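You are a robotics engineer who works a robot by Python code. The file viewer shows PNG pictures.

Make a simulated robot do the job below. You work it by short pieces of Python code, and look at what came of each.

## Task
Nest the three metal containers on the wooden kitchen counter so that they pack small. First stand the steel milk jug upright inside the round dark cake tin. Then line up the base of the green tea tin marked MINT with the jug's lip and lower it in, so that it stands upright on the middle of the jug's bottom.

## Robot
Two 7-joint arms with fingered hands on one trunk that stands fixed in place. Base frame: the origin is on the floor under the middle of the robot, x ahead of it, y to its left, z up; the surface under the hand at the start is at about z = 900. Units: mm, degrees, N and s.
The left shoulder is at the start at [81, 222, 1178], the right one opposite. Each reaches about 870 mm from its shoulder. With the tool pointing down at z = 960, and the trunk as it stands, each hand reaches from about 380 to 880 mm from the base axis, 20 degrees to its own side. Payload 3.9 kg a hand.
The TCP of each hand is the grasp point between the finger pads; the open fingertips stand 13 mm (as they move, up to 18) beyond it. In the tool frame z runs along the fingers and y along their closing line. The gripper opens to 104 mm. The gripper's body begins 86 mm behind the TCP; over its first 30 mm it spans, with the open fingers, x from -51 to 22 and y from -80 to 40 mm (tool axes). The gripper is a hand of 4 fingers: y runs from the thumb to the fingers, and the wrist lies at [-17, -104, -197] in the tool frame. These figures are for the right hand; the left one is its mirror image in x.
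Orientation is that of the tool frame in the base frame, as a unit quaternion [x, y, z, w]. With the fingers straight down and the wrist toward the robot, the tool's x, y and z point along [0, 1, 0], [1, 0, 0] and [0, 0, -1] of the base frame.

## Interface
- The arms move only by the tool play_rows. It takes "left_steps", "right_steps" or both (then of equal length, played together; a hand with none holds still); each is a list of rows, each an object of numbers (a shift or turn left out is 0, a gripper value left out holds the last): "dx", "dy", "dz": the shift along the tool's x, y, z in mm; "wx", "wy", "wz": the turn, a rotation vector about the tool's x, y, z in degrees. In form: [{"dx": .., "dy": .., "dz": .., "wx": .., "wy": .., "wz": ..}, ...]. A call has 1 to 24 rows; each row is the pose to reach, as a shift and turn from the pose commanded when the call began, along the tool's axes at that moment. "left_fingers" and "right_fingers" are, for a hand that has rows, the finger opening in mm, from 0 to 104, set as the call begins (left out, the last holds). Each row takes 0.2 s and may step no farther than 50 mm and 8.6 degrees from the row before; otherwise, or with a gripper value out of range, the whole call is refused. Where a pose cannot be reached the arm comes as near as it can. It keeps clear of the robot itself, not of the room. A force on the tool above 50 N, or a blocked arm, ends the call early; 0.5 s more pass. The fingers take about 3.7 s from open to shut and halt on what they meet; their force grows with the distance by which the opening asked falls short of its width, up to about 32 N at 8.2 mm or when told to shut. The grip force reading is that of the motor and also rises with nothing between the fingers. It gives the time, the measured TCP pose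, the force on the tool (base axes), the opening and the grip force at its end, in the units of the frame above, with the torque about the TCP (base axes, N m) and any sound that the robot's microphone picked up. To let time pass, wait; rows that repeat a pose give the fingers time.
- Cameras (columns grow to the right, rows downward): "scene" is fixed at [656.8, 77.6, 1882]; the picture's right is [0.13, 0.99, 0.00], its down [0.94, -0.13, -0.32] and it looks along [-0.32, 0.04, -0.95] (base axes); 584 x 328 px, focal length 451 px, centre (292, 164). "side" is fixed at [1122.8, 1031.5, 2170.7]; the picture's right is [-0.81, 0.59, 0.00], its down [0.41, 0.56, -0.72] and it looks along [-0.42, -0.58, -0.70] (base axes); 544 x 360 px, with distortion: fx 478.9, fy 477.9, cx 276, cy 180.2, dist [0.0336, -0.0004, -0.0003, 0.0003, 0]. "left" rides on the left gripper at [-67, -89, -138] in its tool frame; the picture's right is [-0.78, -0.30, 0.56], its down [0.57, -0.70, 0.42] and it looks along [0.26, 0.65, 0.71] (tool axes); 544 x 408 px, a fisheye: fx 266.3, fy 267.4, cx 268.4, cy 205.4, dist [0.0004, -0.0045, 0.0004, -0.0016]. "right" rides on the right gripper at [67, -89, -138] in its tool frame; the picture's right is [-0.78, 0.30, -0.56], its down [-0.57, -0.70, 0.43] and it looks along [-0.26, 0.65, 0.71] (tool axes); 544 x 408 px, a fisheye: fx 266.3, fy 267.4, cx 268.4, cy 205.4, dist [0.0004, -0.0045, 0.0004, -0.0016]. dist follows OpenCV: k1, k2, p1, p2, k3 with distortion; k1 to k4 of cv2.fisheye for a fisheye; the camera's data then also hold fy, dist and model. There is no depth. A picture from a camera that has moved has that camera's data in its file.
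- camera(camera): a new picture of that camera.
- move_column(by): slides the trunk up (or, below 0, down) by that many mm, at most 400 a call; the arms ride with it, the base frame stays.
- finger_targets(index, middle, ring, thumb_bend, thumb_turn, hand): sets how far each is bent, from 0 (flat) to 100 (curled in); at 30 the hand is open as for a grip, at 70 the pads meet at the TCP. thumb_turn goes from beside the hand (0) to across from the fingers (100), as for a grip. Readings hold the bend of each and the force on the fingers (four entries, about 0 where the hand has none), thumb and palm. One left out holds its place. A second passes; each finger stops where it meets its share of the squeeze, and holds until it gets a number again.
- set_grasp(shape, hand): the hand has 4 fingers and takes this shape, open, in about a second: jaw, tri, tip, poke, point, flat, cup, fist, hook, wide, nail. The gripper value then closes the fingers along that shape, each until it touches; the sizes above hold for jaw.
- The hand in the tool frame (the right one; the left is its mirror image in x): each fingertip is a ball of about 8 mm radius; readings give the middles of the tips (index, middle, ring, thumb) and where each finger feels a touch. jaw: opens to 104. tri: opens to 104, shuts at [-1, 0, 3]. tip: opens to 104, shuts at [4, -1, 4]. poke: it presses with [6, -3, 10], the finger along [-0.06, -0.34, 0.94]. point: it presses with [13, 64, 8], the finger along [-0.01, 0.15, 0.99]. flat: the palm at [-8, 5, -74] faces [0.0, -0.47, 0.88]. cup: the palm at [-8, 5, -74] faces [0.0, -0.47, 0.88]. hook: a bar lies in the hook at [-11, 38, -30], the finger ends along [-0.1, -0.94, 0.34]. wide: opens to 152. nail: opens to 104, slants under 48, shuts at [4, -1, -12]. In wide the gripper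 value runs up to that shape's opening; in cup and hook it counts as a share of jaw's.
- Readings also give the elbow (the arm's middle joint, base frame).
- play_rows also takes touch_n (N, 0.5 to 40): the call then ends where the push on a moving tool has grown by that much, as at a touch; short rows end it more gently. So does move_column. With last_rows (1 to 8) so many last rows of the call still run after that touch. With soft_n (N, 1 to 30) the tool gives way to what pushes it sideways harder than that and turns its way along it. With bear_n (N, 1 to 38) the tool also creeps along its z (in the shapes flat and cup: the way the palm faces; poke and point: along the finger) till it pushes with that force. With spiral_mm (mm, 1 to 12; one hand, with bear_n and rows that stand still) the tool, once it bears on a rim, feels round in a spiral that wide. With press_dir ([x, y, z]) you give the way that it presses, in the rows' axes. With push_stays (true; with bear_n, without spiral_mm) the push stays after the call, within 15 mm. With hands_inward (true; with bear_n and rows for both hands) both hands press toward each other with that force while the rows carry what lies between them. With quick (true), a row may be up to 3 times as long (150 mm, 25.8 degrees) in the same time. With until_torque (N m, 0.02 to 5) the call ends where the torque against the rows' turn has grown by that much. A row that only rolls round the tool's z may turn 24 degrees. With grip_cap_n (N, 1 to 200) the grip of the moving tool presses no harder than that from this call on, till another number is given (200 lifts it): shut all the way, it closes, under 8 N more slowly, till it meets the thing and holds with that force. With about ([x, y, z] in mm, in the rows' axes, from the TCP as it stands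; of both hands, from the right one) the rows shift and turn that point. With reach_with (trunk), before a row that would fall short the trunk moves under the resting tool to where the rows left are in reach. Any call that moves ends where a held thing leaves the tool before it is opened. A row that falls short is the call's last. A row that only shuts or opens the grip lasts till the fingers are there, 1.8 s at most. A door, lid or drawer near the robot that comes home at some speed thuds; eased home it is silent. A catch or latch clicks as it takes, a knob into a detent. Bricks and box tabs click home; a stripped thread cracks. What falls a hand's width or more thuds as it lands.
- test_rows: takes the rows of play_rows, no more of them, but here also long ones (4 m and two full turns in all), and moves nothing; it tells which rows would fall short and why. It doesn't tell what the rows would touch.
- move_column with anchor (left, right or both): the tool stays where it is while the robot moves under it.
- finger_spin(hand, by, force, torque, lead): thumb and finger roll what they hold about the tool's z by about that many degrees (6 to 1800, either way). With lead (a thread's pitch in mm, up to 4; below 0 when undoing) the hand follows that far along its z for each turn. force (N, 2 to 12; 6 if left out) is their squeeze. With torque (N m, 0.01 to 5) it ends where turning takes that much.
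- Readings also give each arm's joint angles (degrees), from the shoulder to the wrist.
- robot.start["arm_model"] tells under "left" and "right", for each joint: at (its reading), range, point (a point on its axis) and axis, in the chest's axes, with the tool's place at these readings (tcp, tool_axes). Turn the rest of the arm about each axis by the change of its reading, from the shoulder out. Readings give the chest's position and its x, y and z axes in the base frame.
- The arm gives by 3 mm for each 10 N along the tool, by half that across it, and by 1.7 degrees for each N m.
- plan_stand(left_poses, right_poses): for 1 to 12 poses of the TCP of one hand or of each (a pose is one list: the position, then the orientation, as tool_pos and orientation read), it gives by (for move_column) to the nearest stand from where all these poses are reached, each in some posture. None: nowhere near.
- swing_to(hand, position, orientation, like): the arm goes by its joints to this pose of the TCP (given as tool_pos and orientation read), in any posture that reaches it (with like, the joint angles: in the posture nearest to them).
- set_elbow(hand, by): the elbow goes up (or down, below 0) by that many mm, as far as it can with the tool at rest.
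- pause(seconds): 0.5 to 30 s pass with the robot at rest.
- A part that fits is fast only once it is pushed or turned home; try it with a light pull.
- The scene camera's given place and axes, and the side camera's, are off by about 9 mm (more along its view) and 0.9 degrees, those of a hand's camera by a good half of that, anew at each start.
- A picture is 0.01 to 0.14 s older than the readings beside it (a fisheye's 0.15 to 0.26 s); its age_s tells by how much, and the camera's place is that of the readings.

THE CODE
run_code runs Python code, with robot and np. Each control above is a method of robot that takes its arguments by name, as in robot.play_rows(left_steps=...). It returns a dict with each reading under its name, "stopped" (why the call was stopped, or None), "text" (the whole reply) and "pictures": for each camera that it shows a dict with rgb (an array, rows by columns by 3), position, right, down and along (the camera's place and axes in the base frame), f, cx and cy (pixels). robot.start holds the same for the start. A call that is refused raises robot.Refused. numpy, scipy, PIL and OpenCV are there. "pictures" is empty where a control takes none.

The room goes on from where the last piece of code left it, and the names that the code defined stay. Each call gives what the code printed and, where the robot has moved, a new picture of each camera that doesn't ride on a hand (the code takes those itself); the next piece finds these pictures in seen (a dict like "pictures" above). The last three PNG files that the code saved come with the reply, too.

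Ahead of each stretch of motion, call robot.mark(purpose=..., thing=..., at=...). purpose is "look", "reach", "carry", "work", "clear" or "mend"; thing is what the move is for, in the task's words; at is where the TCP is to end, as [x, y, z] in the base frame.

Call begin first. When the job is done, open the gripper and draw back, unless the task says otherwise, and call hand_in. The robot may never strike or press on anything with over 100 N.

Request:
begin()

```text
The code runs in /workdir/runs/start0.
time_s: 0.0
left_tool_pos: [497.0, 348.1, 1203.5]
left_orientation: [0.707, 0.707, 0.0, -0.001]
left_wrist_force: [0.7, 0.0, -0.2]
left_wrist_torque: [-0.01, -0.02, -0.02]
left_grip_width: 103.7
left_gripper_force: 0.0
left_shape: jaw
left_bend: [30.0, 30.0, 30.0, 30.0, 98.0]
left_finger forces: [0.0, 0.1, 0.1, 0.0, 0.0, 0.0]
left_fingertips: [[-11.6, 59.4, 2.5], [11.2, 59.9, 4.1], [34.8, 59.7, 0.5], [0.2, -60.6, 1.3]]
left_joint angles: [31.2, 76.7, 12.2, 122.5, 78.5, -103.0, 37.2]
left_elbow: [179.1, 495.0, 1150.6]
right_tool_pos: [600.7, -89.5, 1261.3]
right_orientation: [0.707, 0.707, -0.001, 0.0]
right_wrist_force: [0.0, -0.1, 0.3]
right_wrist_torque: [0.0, 0.0, 0.02]
right_grip_width: 103.6
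right_gripper_force: 0.1
right_shape: jaw
right_bend: [30.0, 30.0, 30.0, 30.0, 98.0]
right_finger forces: [0.1, 0.1, 0.1, 0.1, 0.0, 0.1]
right_fingertips: [[11.5, 59.4, 2.4], [-10.9, 60.4, 3.7], [-34.4, 59.4, 0.3], [-0.4, -59.7, 1.5]]
right_joint angles: [83.5, 43.5, -34.5, 99.0, 60.6, -110.7, 56.5]
right_elbow: [359.0, -328.7, 1219.7]
trunk travel left (down, up): [-628.0, 312.0]
chest position: [-0.2, -0.6, 1174.9]
chest axes: [[1.0, -0.0002, -0.0002], [0.0002, 1.0, -0.0001], [0.0002, 0.0001, 1.0]]
at 0 s; pictures: scene, side
```

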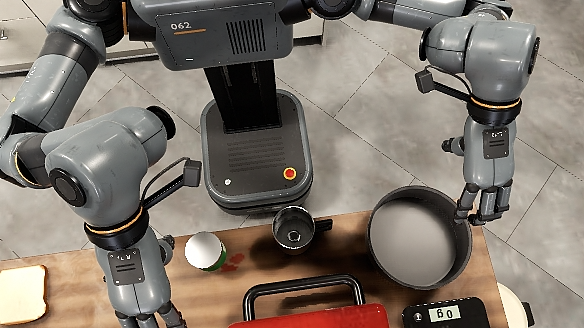

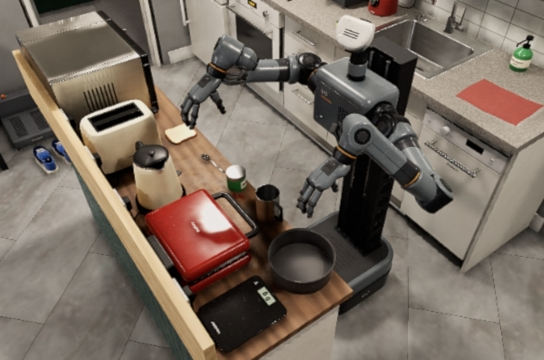

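```python
from PIL import Image
import cv2, json
print(robot.start.keys())
def camdata(p): return {k:v for k,v in p.items() if k!='rgb'}
pics={}
for c in ['scene','side','left','right']:
    r=robot.camera(camera=c)
    pics[c]=r['pictures'][c]
    print(c,camdata(pics[c]))
def save(p,name,box=None,s=3):
    im=Image.fromarray(p['rgb'] if isinstance(p,dict) else p)
    if box: im=im.crop(box)
    im=im.resize((int(im.width*s),int(im.height*s)),Image.BICUBIC)
    im.save(name)
save(pics['scene'],'a.png',(160,160,520,328),4)
save(pics['left'],'b.png',None,2)
save(pics['right'],'c.png',None,2)
print(robot.start['arm_model'])
```

```text
dict_keys(['stopped', 'text', 'time_s', 'left_tool_pos', 'left_orientation', 'left_wrist_force', 'left_wrist_torque', 'left_grip_width', 'left_gripper_force', 'left_shape', 'left_bend', 'left_finger forces', 'left_fingertips', 'left_joint angles', 'left_elbow', 'right_tool_pos', 'right_orientation', 'right_wrist_force', 'right_wrist_torque', 'right_grip_width', 'right_gripper_force', 'right_shape', 'right_bend', 'right_finger forces', 'right_fingertips', 'right_joint angles', 'right_elbow', 'trunk travel left (down, up)', 'chest position', 'chest axes', 'pictures', 'arm_model'])
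scene {'position': array([ 656.8,   77.6, 1882. ]), 'right': array([0.1332, 0.9911, 0.    ]), 'down': array([ 0.9374, -0.1259, -0.3247]), 'along': array([-0.3218,  0.0432, -0.9458]), 'f': 450.6, 'cx': 292.0, 'cy': 164.0, 'age_s': 0.096}
side {'position': array([1122.8, 1031.5, 2170.7]), 'right': array([-0.8089,  0.588 ,  0.    ]), 'down': array([ 0.4088,  0.5624, -0.7187]), 'along': array([-0.4226, -0.5813, -0.6953]), 'f': 478.9, 'cx': 276.0, 'cy': 180.2, 'fy': 477.9, 'dist': array([ 0.0336, -0.0004, -0.0003,  0.0003,  0.    ]), 'model': 'radial', 'age_s': 0.065}
left {'position': array([ 408.6,  281.3, 1342.9]), 'right': array([-0.2965, -0.7766, -0.556 ]), 'down': array([-0.7012,  0.5722, -0.4253]), 'along': array([ 0.6484,  0.2638, -0.7141]), 'f': 266.3, 'cx': 268.4, 'cy': 205.4, 'fy': 267.4, 'dist': array([ 0.0004, -0.0045,  0.0004, -0.0016]), 'model': 'fisheye', 'age_s': 0.188}
right {'position': array([ 510.7,  -23.8, 1398.5]), 'right': array([ 0.2947, -0.7764,  0.5571]), 'down': array([-0.7026, -0.5712, -0.4245]), 'along': array([ 0.6478, -0.2662, -0.7138]), 'f': 266.3, 'cx': 268.4, 'cy': 205.4, 'fy': 267.4, 'dist': array([ 0.0004, -0.0045,  0.0004, -0.0016]), 'model': 'fisheye', 'age_s': 0.209}
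{'left': {'at': [31.23, 76.73, 12.24, 122.48, 78.47, -103.01, 37.24], 'range': [[-66.0, 170.0], [-23.0, 147.0], [-147.0, 147.0], [2.0, 144.0], [-164.0, 164.0], [-115.0, 115.0], [-172.0, 172.0]], 'point': [[69.8, 153.4, 0.1], [80.4, 222.1, 3.0], [103.2, 304.6, -10.9], [178.5, 494.5, -23.3], [249.7, 452.5, 53.9], [391.6, 364.9, 226.2], [424.7, 364.8, 182.3]], 'axis': [[0.0001, -0.9553, -0.2956], [0.855, -0.1533, 0.4955], [-0.2628, -0.9516, 0.1591], [0.6182, -0.2927, -0.7295], [-0.4837, 0.5898, -0.6466], [-0.4835, -0.796, -0.3643], [-0.6019, 0.0002, 0.7986]], 'slides': [False, False, False, False, False, False, False], 'tcp': [496.1, 348.0, 29.7], 'tool_axes': [[0.0003, 1.0, 0.0], [1.0, -0.0003, 0.0001], [0.0001, 0.0, -1.0]]}, 'right': {'at': [83.5, 43.52, -34.48, 98.96, 60.65, -110.68, 56.49], 'range': [[-66.0, 170.0], [-23.0, 147.0], [-147.0, 147.0], [2.0, 144.0], [-164.0, 164.0], [-115.0, 115.0], [-172.0, 172.0]], 'point': [[69.8, -153.7, 0.1], [90.2, -217.8, 17.5], [167.4, -257.1, 20.4], [357.9, -327.6, 45.4], [407.5, -252.5, 113.9], [494.8, -105.7, 282.2], [527.9, -105.6, 238.2]], 'axis': [[-0.0001, -0.9554, 0.2954], [-0.113, -0.2935, -0.9493], [0.8905, -0.4537, 0.0343], [-0.2994, -0.5274, 0.7951], [0.1999, 0.7802, 0.5928], [0.6665, -0.5517, 0.5014], [0.6014, 0.0003, -0.7989]], 'slides': [False, False, False, False, False, False, False], 'tcp': [599.2, -88.8, 85.6], 'tool_axes': [[-0.0005, 1.0, 0.0], [1.0, 0.0005, -0.0005], [-0.0005, 0.0, -1.0]]}}
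at 0 s; pictures: a.png, b.png, c.png
```

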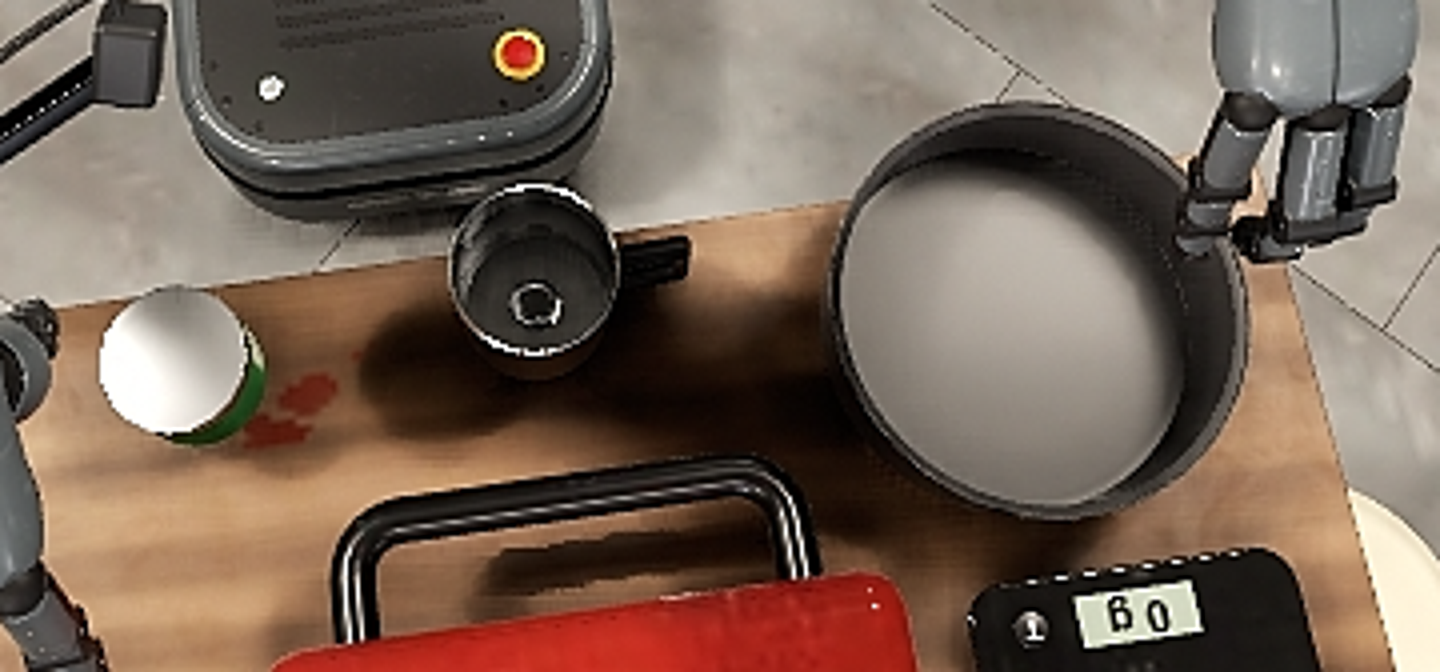

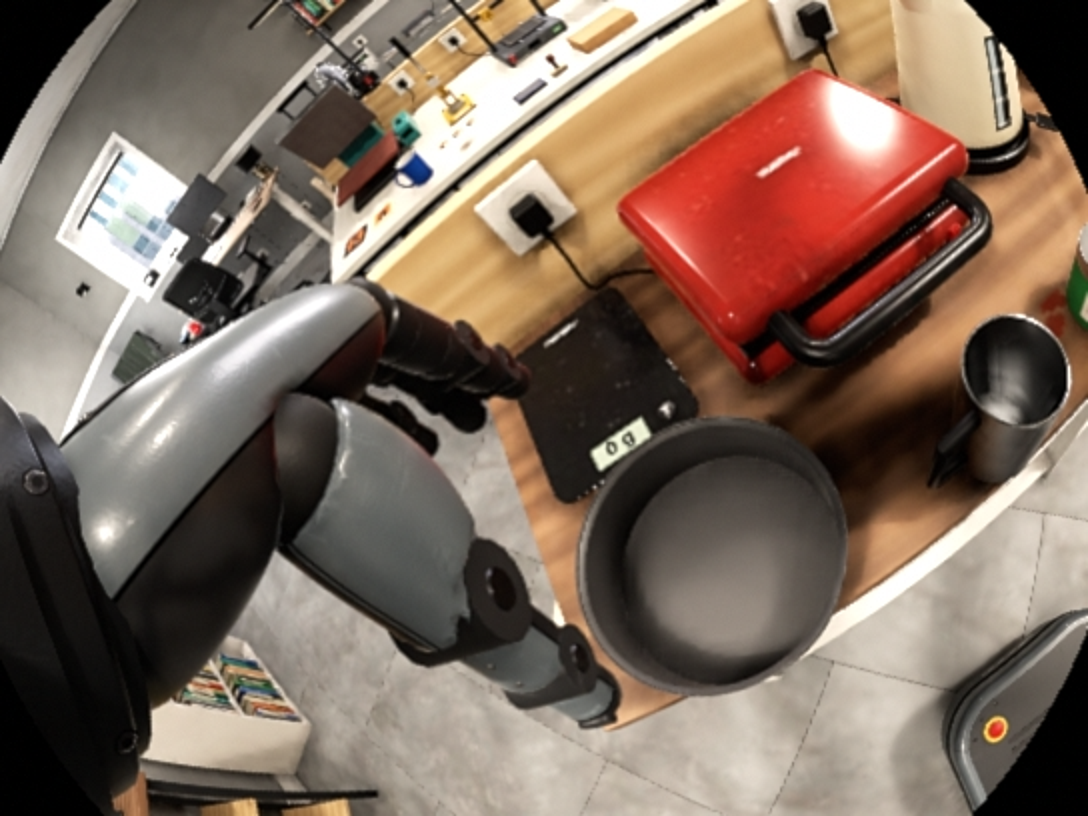

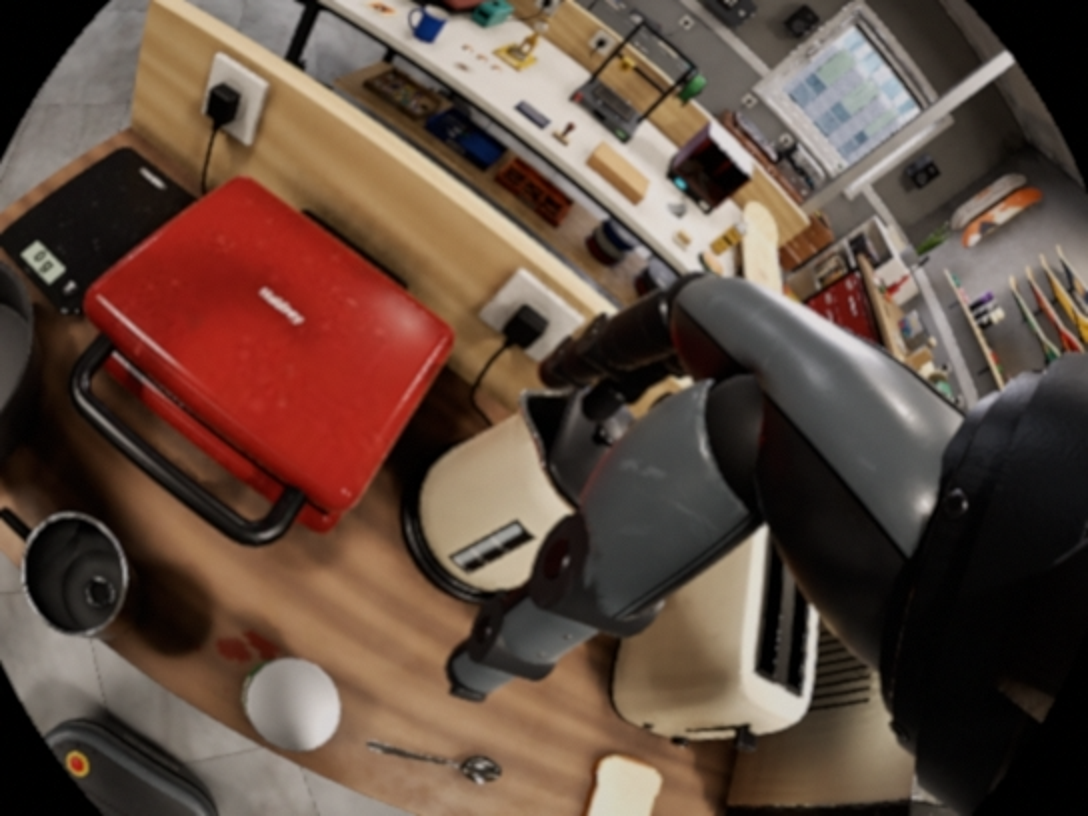

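```python
def avgpic(c,n=6):
    ps=[robot.camera(camera=c)['pictures'][c] for i in range(n)]
    p=dict(ps[-1]); p['rgb']=np.mean([q['rgb'].astype(float) for q in ps],0).round().astype(np.uint8)
    return p
P0={c:avgpic(c) for c in ['scene','side','left','right']}
save(P0['side'],'a.png',(190,140,370,310),6)
save(P0['left'],'b.png',(420,90,544,270),6)
save(P0['right'],'c.png',(0,230,200,400),6)
```

```text
at 0 s; pictures: a.png, b.png, c.png
```

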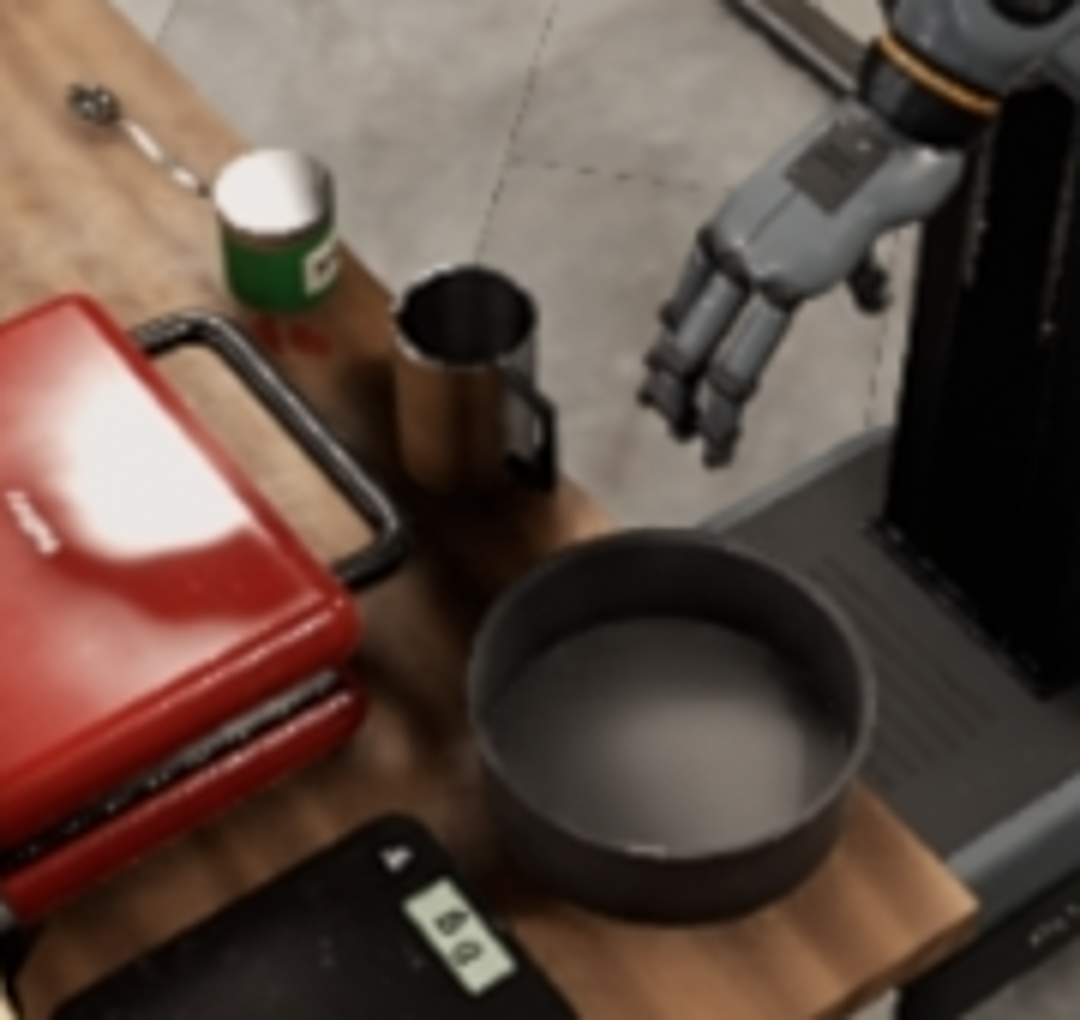

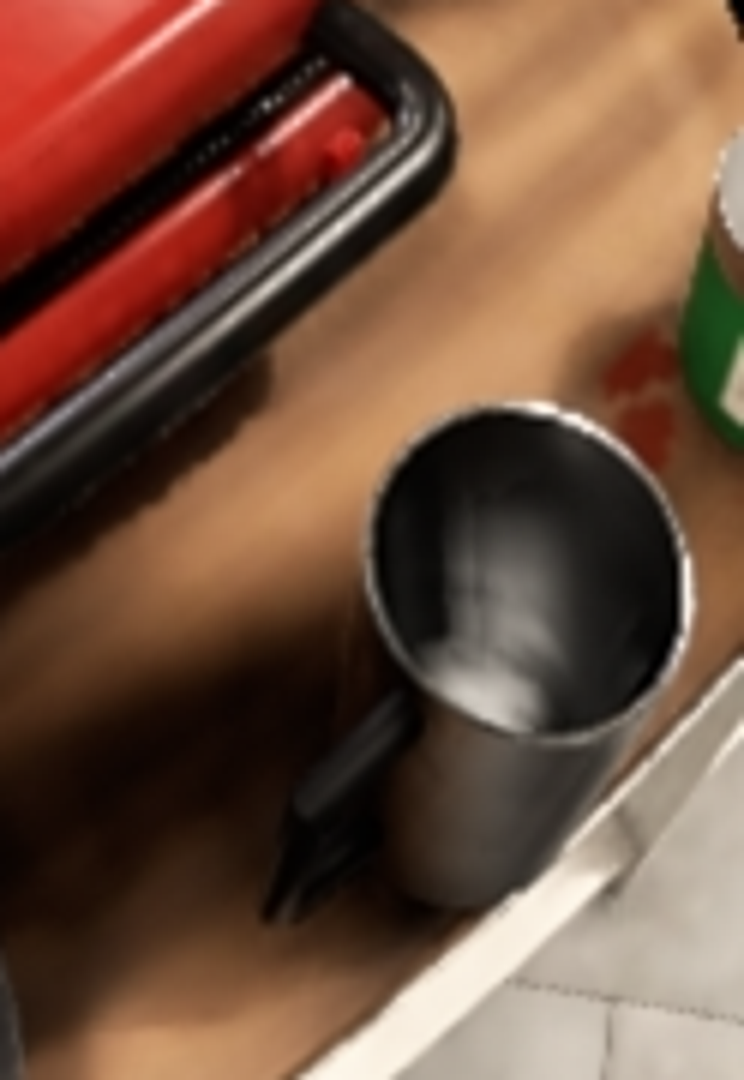

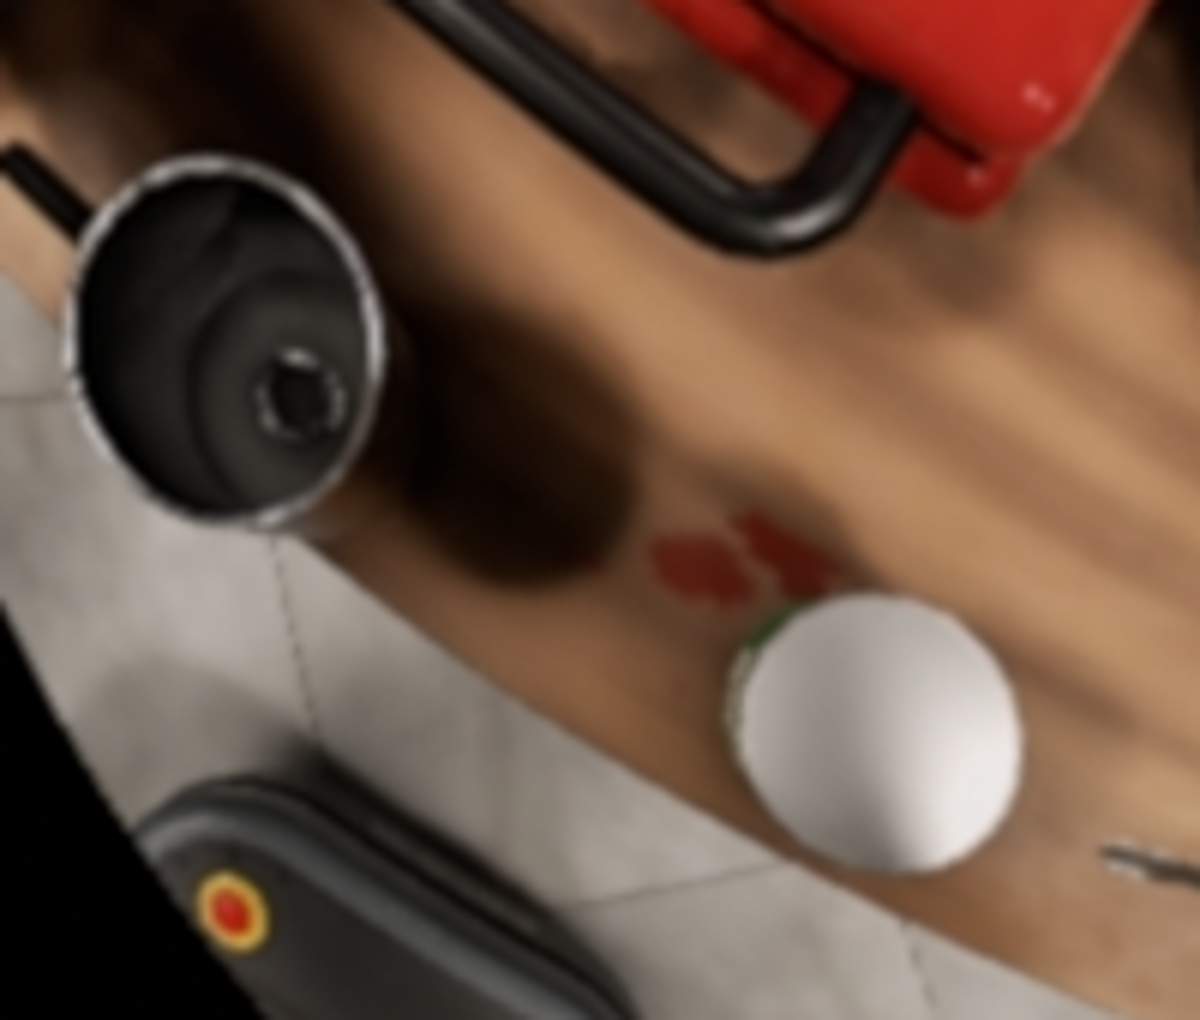

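```python
from scipy.spatial.transform import Rotation as Rot
from scipy.optimize import least_squares
def camR(p): return np.array([p['right'],p['down'],p['along']],float)
def proj(p,X):
    X=np.atleast_2d(np.array(X,float)); c=(X-np.array(p['position']))@camR(p).T
    fx=p['f']; fy=p.get('fy',fx); m=p.get('model')
    if m=='fisheye':
        r=np.hypot(c[:,0],c[:,1]); th=np.arctan2(r,c[:,2]); k=p['dist']
        td=th*(1+k[0]*th**2+k[1]*th**4+k[2]*th**6+k[3]*th**8)
        x=c[:,0]/np.maximum(r,1e-9)*td; y=c[:,1]/np.maximum(r,1e-9)*td
    else:
        x=c[:,0]/c[:,2]; y=c[:,1]/c[:,2]
        if m=='radial':
            k1,k2,p1,p2,k3=p['dist']; r2=x*x+y*y; g=1+k1*r2+k2*r2**2+k3*r2**3
            x,y=x*g+2*p1*x*y+p2*(r2+2*x*x), y*g+p1*(r2+2*y*y)+2*p2*x*y
    return np.stack([fx*x+p['cx'],fy*y+p['cy']],1)
def ray(p,uv):
    uv=np.atleast_2d(np.array(uv,float)); fx=p['f']; fy=p.get('fy',fx); m=p.get('model')
    x=(uv[:,0]-p['cx'])/fx; y=(uv[:,1]-p['cy'])/fy
    if m=='fisheye':
        td=np.hypot(x,y); th=td.copy(); k=p['dist']
        for i in range(20): th=td/(1+k[0]*th**2+k[1]*th**4+k[2]*th**6+k[3]*th**8)
        d=np.stack([x/np.maximum(td,1e-9)*np.sin(th),y/np.maximum(td,1e-9)*np.sin(th),np.cos(th)],1)
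    else:
        if m=='radial':
            k1,k2,p1,p2,k3=p['dist']; x0,y0=x.copy(),y.copy()
            for i in range(20):
                r2=x*x+y*y; g=1+k1*r2+k2*r2**2+k3*r2**3
                x,y=(x0-(2*p1*x*y+p2*(r2+2*x*x)))/g,(y0-(p1*(r2+2*y*y)+2*p2*x*y))/g
        d=np.stack([x,y,np.ones_like(x)],1); d/=np.linalg.norm(d,axis=1)[:,None]
    return d@camR(p)
def onz(p,uv,z):
    d=ray(p,uv); o=np.array(p['position']); t=(z-o[2])/d[:,2]; return o+d*t[:,None]
def tri(obs):
    A=np.zeros((3,3)); b=np.zeros(3); L=[]
    for p,uv in obs:
        d=ray(p,uv)[0]; M=np.eye(3)-np.outer(d,d); A+=M; b+=M@np.array(p['position']); L.append((M,np.array(p['position'])))
    X=np.linalg.solve(A,b); return X,[round(float(np.linalg.norm(M@(X-o))),1) for M,o in L]
np.set_printoptions(precision=2,suppress=True)
# continuous pixel coords (pixel i spans i..i+1)
S=lambda u,v:(160+u/4,160+v/4); D=lambda u,v:(190+u/6,140+v/6); Lf=lambda u,v:(420+u/6,90+v/6); Rg=lambda u,v:(u/6,230+v/6)
print('jug rim',tri([(P0['scene'],S(535,270)),(P0['side'],D(467,316)),(P0['left'],Lf(528,572)),(P0['right'],Rg(226,343))]))
print('jug rim LR',tri([(P0['left'],Lf(528,572)),(P0['right'],Rg(226,343))]))
print('tin top',tri([(P0['scene'],S(174,360)),(P0['side'],D(273,193)),(P0['right'],Rg(882,733))]))
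print('cake rim',tri([(P0['scene'],S(1037,310)),(P0['side'],D(671,692)),(P0['left'],(714/2,556/2))]))
print('stain',tri([(P0['scene'],S(308,393)),(P0['side'],D(312,338)),(P0['left'],Lf(645,430)),(P0['right'],Rg(703,567))]))
print('estop',tri([(P0['scene'],S(519,54)),(P0['left'],(995/2,729/2)),(P0['right'],Rg(232,911))]))
save(P0['scene'],'a.png',(170,190,350,290),8)
```

```text
jug rim (array([ 491.67,   95.98, 1015.49]), [7.2, 12.7, 1.4, 16.9])
jug rim LR (array([499.46,  87.01, 999.64]), [4.7, 4.7])
tin top (array([507.24, -81.41, 991.07]), [3.8, 10.5, 13.1])
cake rim (array([531.98, 345.84, 973.8 ]), [8.7, 5.1, 9.6])
stain (array([521.38, -26.62, 918.69]), [5.3, 12.2, 1.8, 15.8])
estop (array([145.71, 126.13, 252.96]), [13.8, 8.6, 14.7])
at 0 s; pictures: a.png
```

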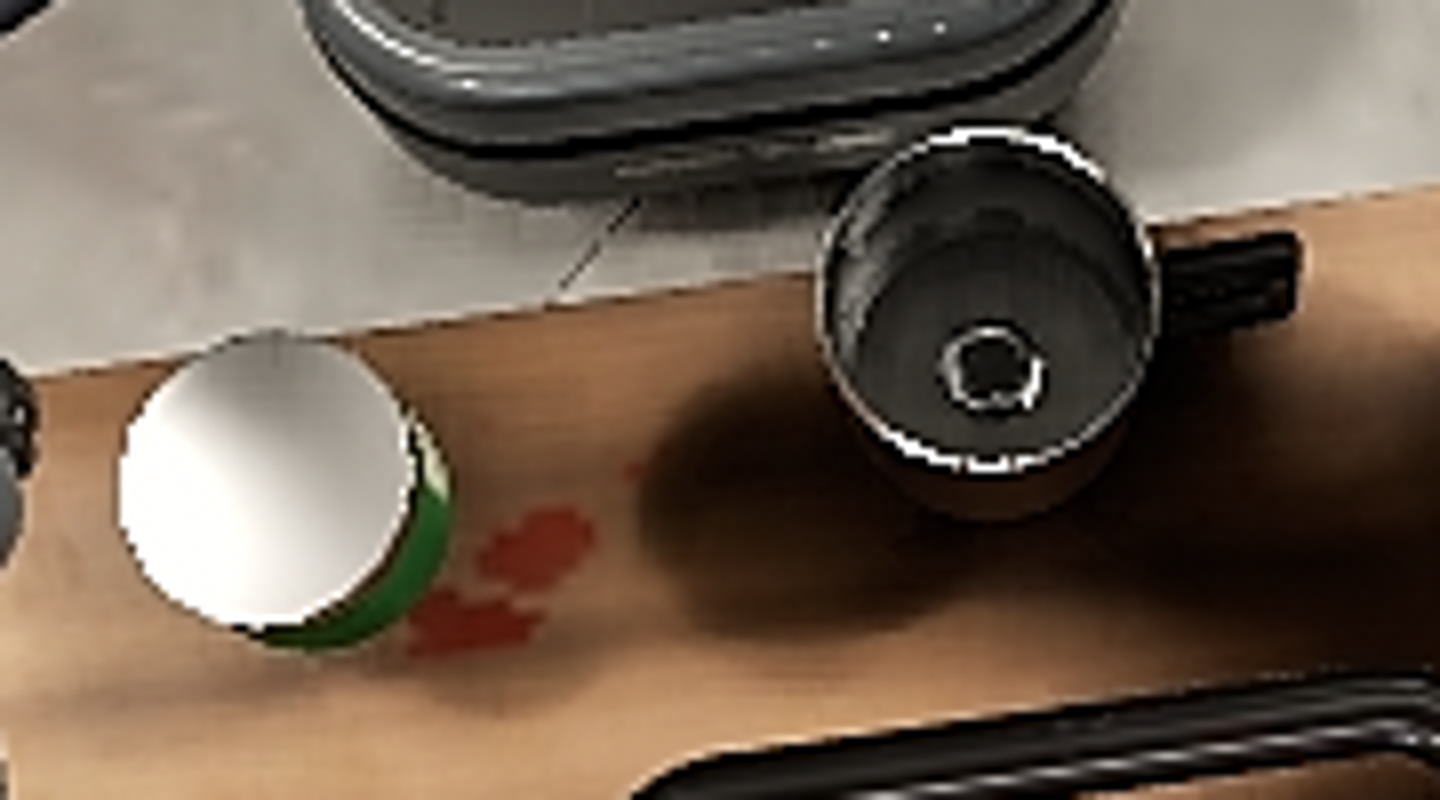

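```python
from PIL import ImageDraw
def zoom(p,name,box,s=8,gam=1.0,curves=None,grid=10,pts=None):
    a=p['rgb'].astype(float)/255; a=(a**gam*255).astype(np.uint8)
    im=Image.fromarray(a).crop(box); im=im.resize((int(im.width*s),int(im.height*s)),Image.BICUBIC)
    d=ImageDraw.Draw(im)
    if grid:
        for u in range((box[0]//grid+1)*grid,box[2],grid):
            d.line([((u-box[0])*s,0),((u-box[0])*s,8)],fill=(0,255,255)); d.text(((u-box[0])*s+2,8),str(u),fill=(0,255,255))
        for v in range((box[1]//grid+1)*grid,box[3],grid):
            d.line([(0,(v-box[1])*s),(8,(v-box[1])*s)],fill=(0,255,255)); d.text((10,(v-box[1])*s-5),str(v),fill=(0,255,255))
    cols=[(255,0,0),(0,255,0),(0,160,255),(255,255,0),(255,0,255),(0,255,255)]
    for i,c in enumerate(curves or []):
        for u,v in c:
            x,y=(u-box[0])*s,(v-box[1])*s; d.ellipse([x-1.2,y-1.2,x+1.2,y+1.2],fill=cols[i%6])
    im.save(name)
P0={c:avgpic(c,12) for c in ['scene','side','left','right']}
zoom(P0['side'],'a.png',(215,155,295,235),13,0.55)
zoom(P0['right'],'b.png',(0,245,80,325),13,0.55)
zoom(P0['scene'],'c.png',(265,195,345,265),13,0.55)
```

```text
at 0 s; pictures: a.png, b.png, c.png
```

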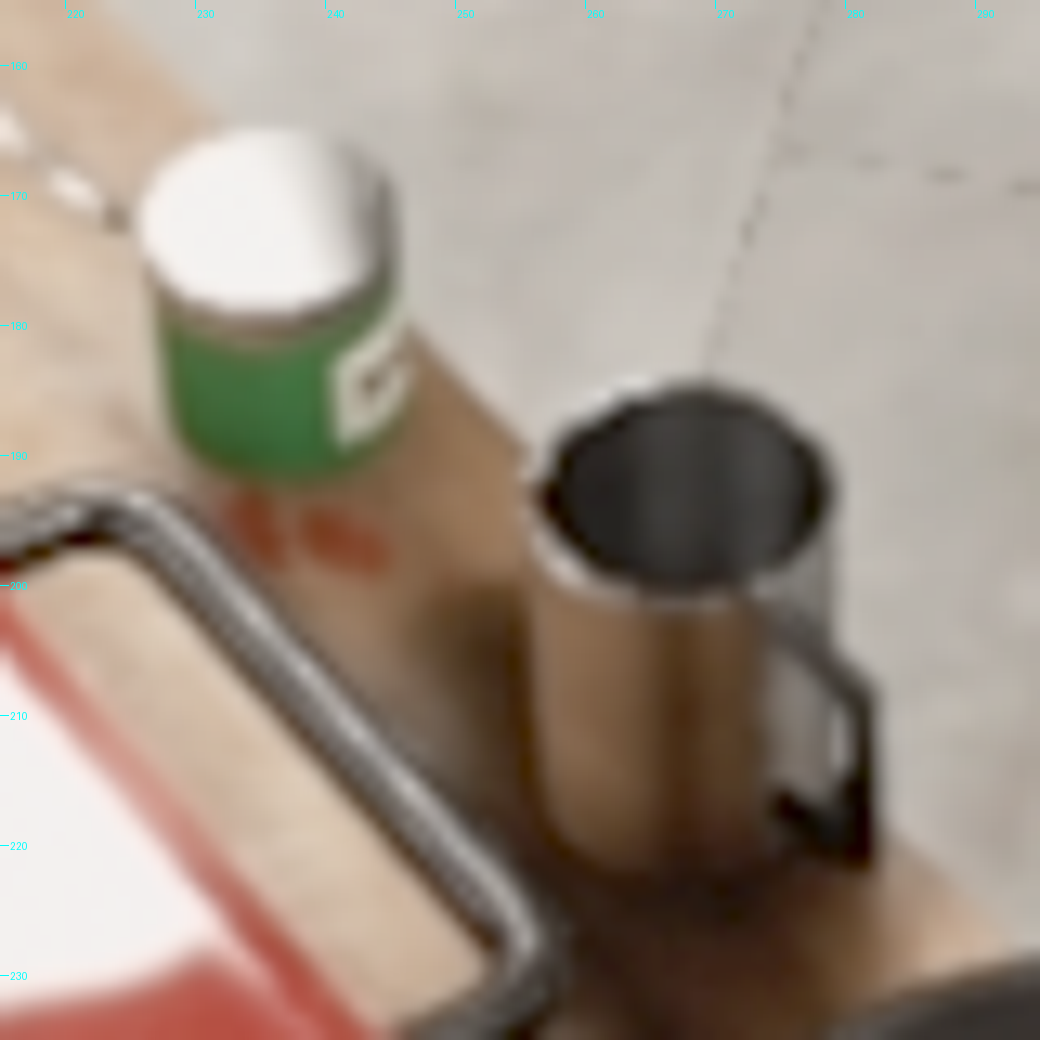

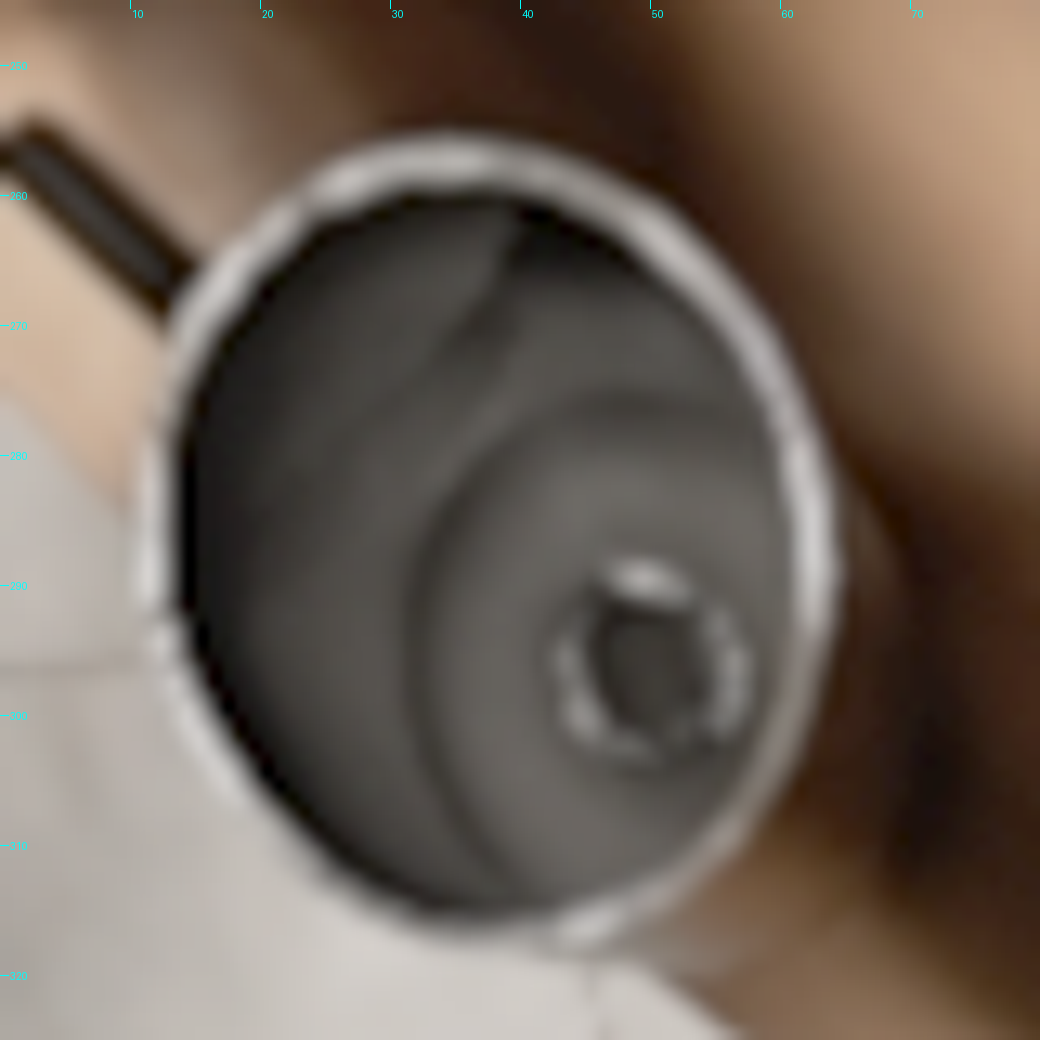

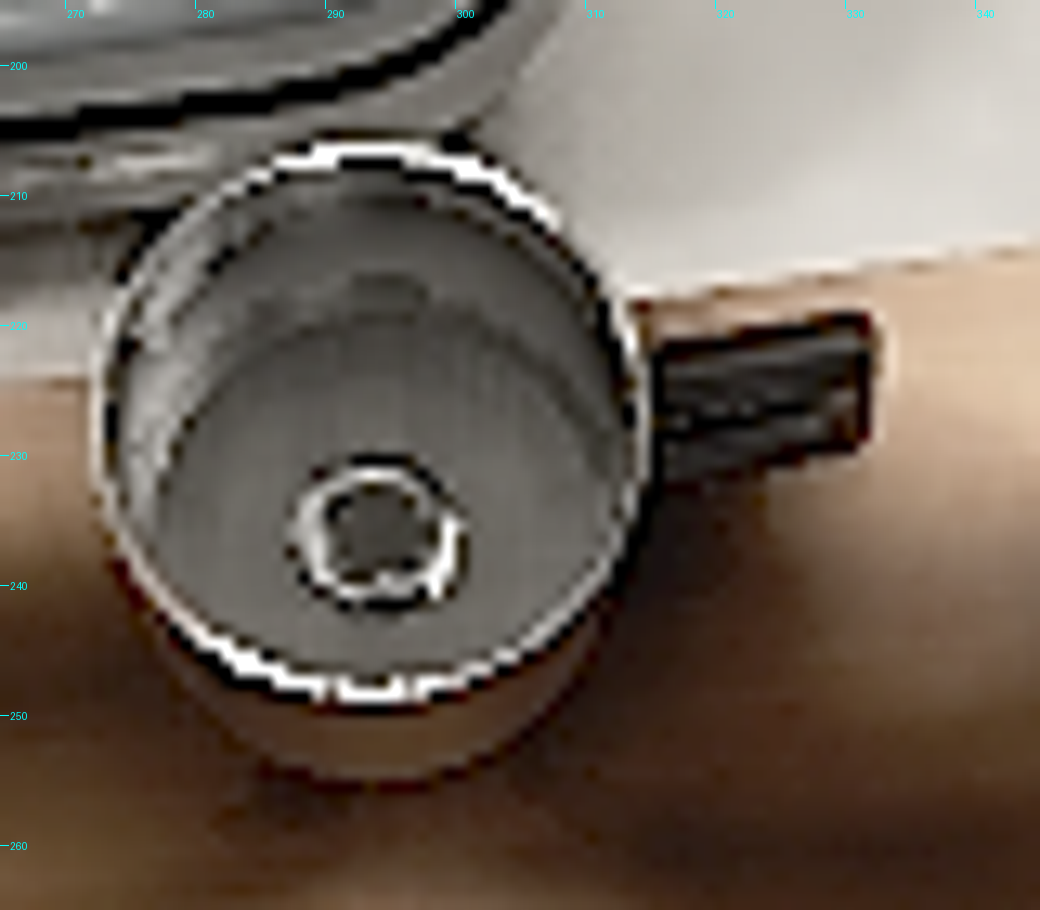

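```python
zoom(P0['scene'],'a.png',(350,170,530,328),7,0.7)
zoom(P0['side'],'b.png',(190,215,365,355),7,0.7)
zoom(P0['left'],'c.png',(250,140,440,375),5,0.7)
```

```text
at 0 s; pictures: a.png, b.png, c.png
```

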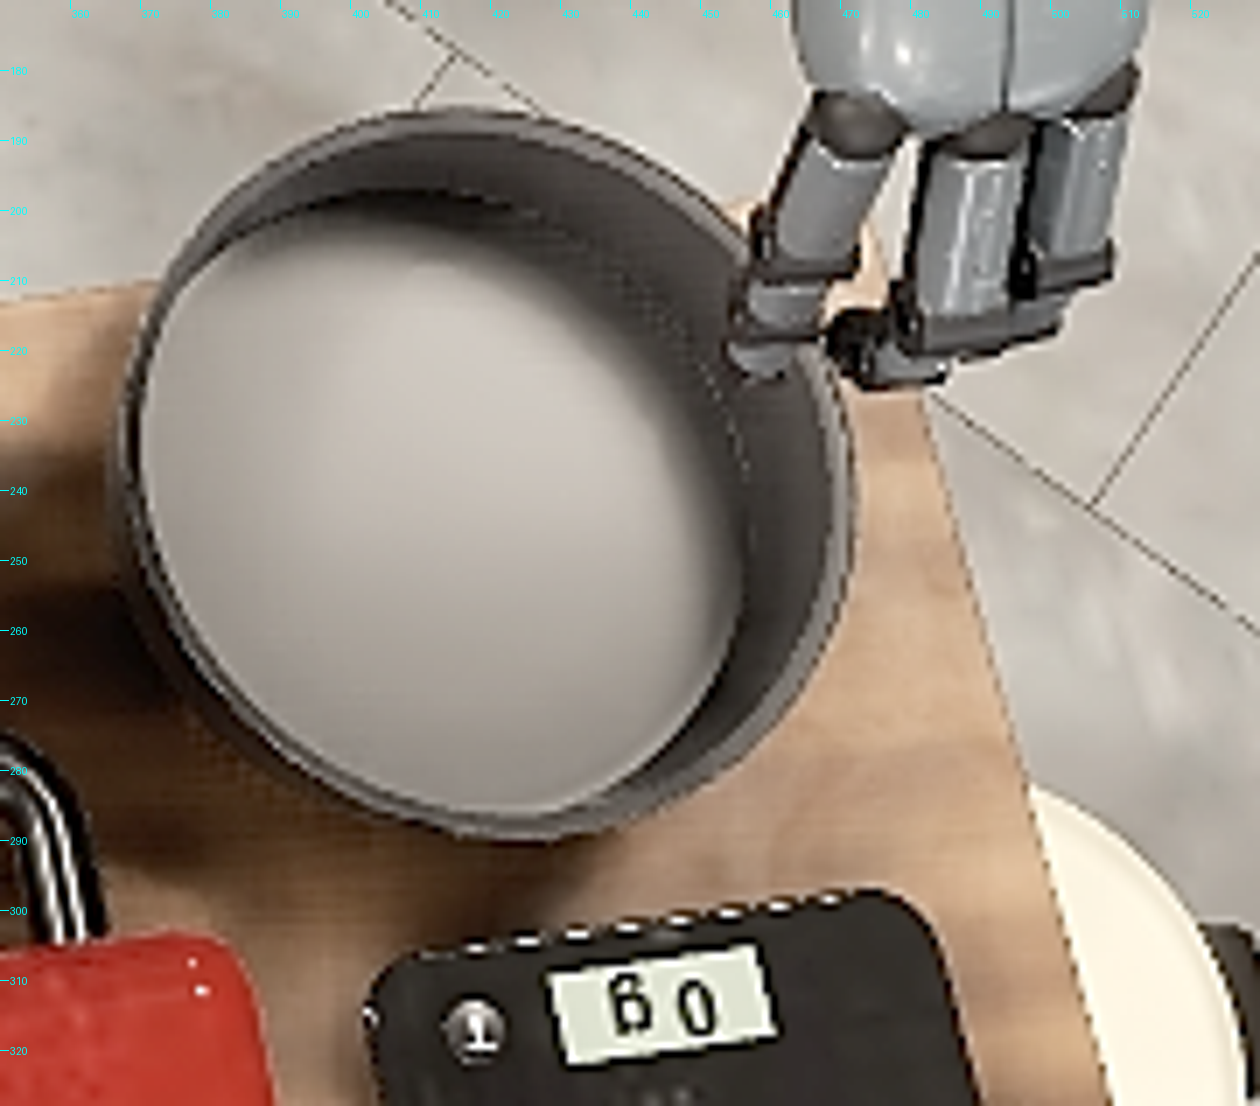

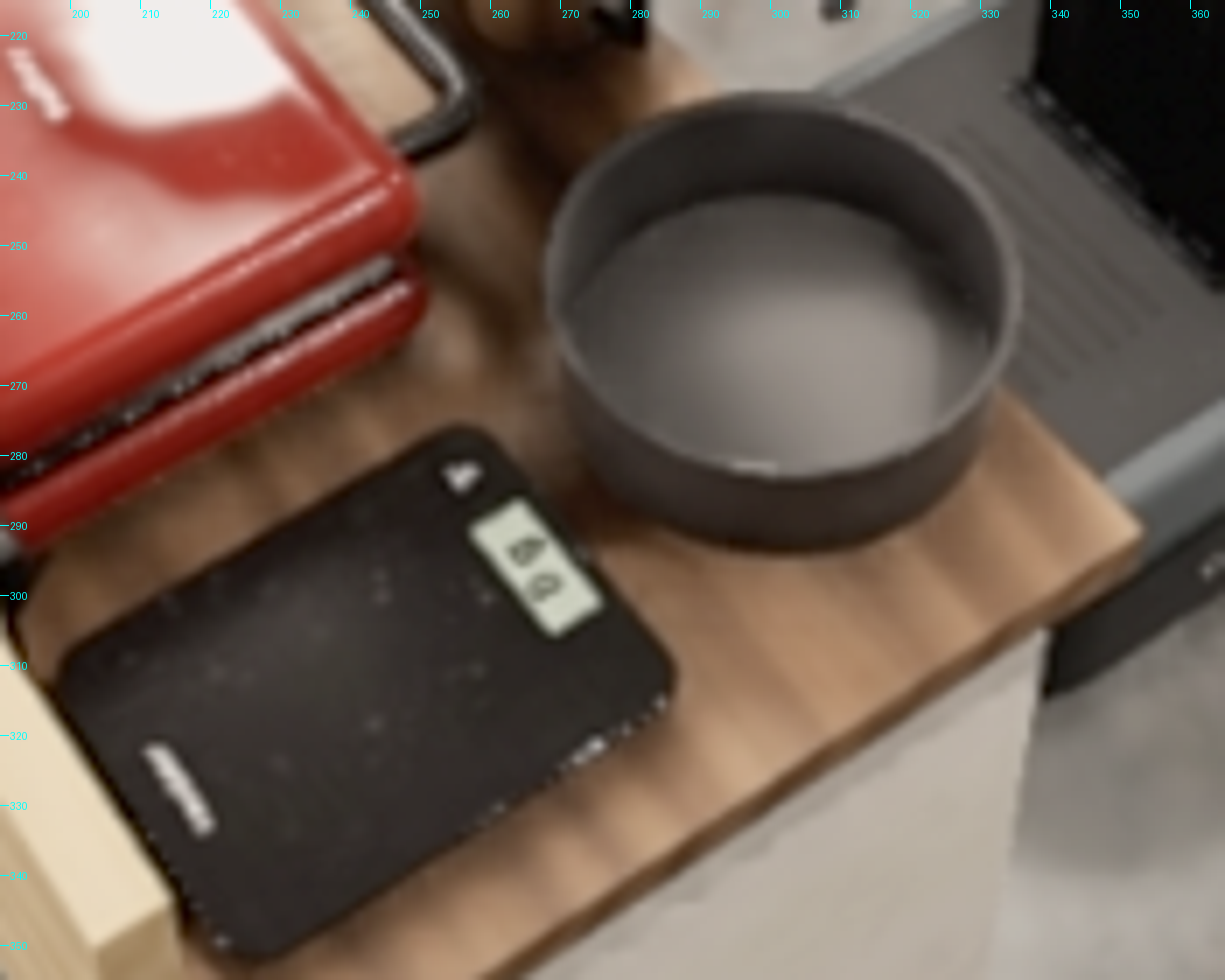

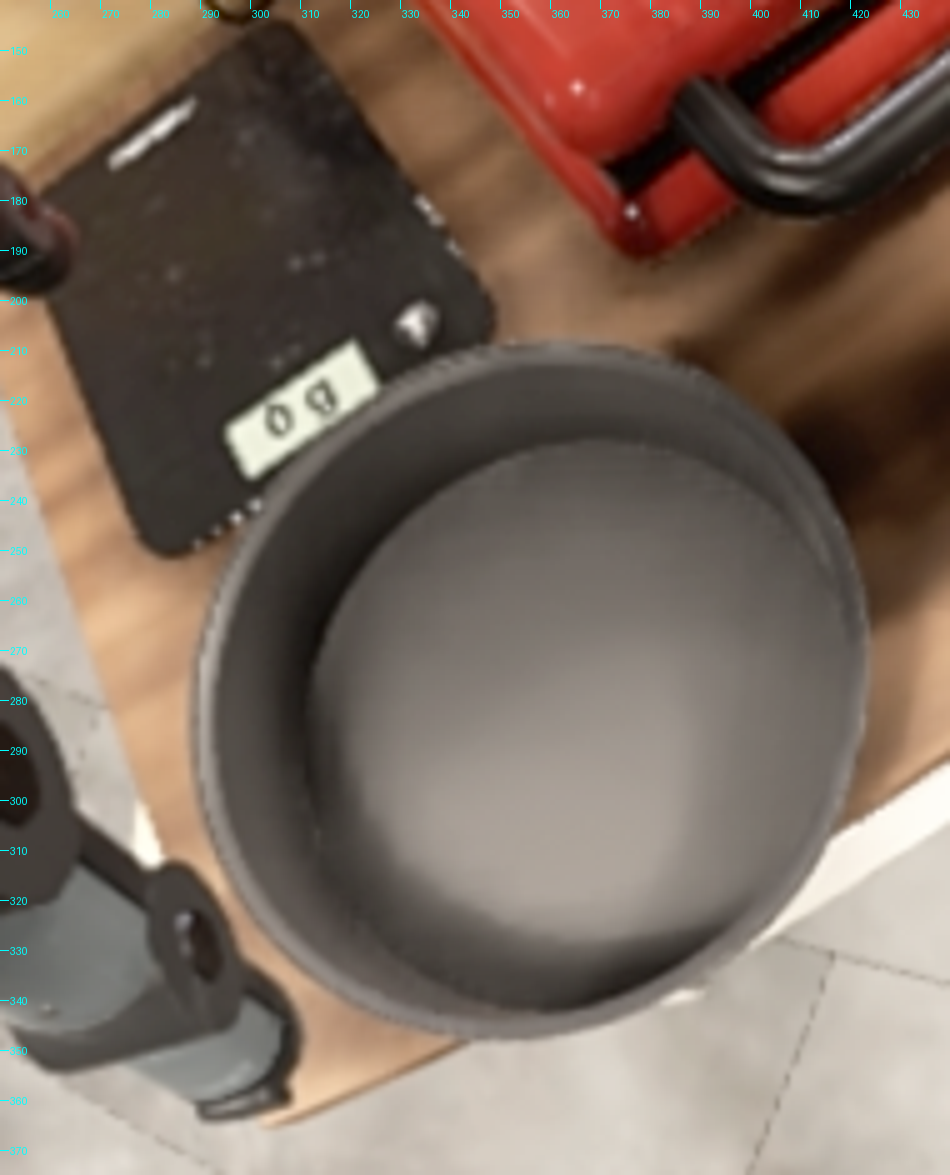

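```python
zoom(P0['right'],'a.png',(0,60,180,200),7,0.7)
zoom(P0['right'],'b.png',(95,300,265,408),7,0.7)
zoom(P0['left'],'c.png',(450,100,544,255),7,0.7)
```

```text
at 0 s; pictures: a.png, b.png, c.png
```

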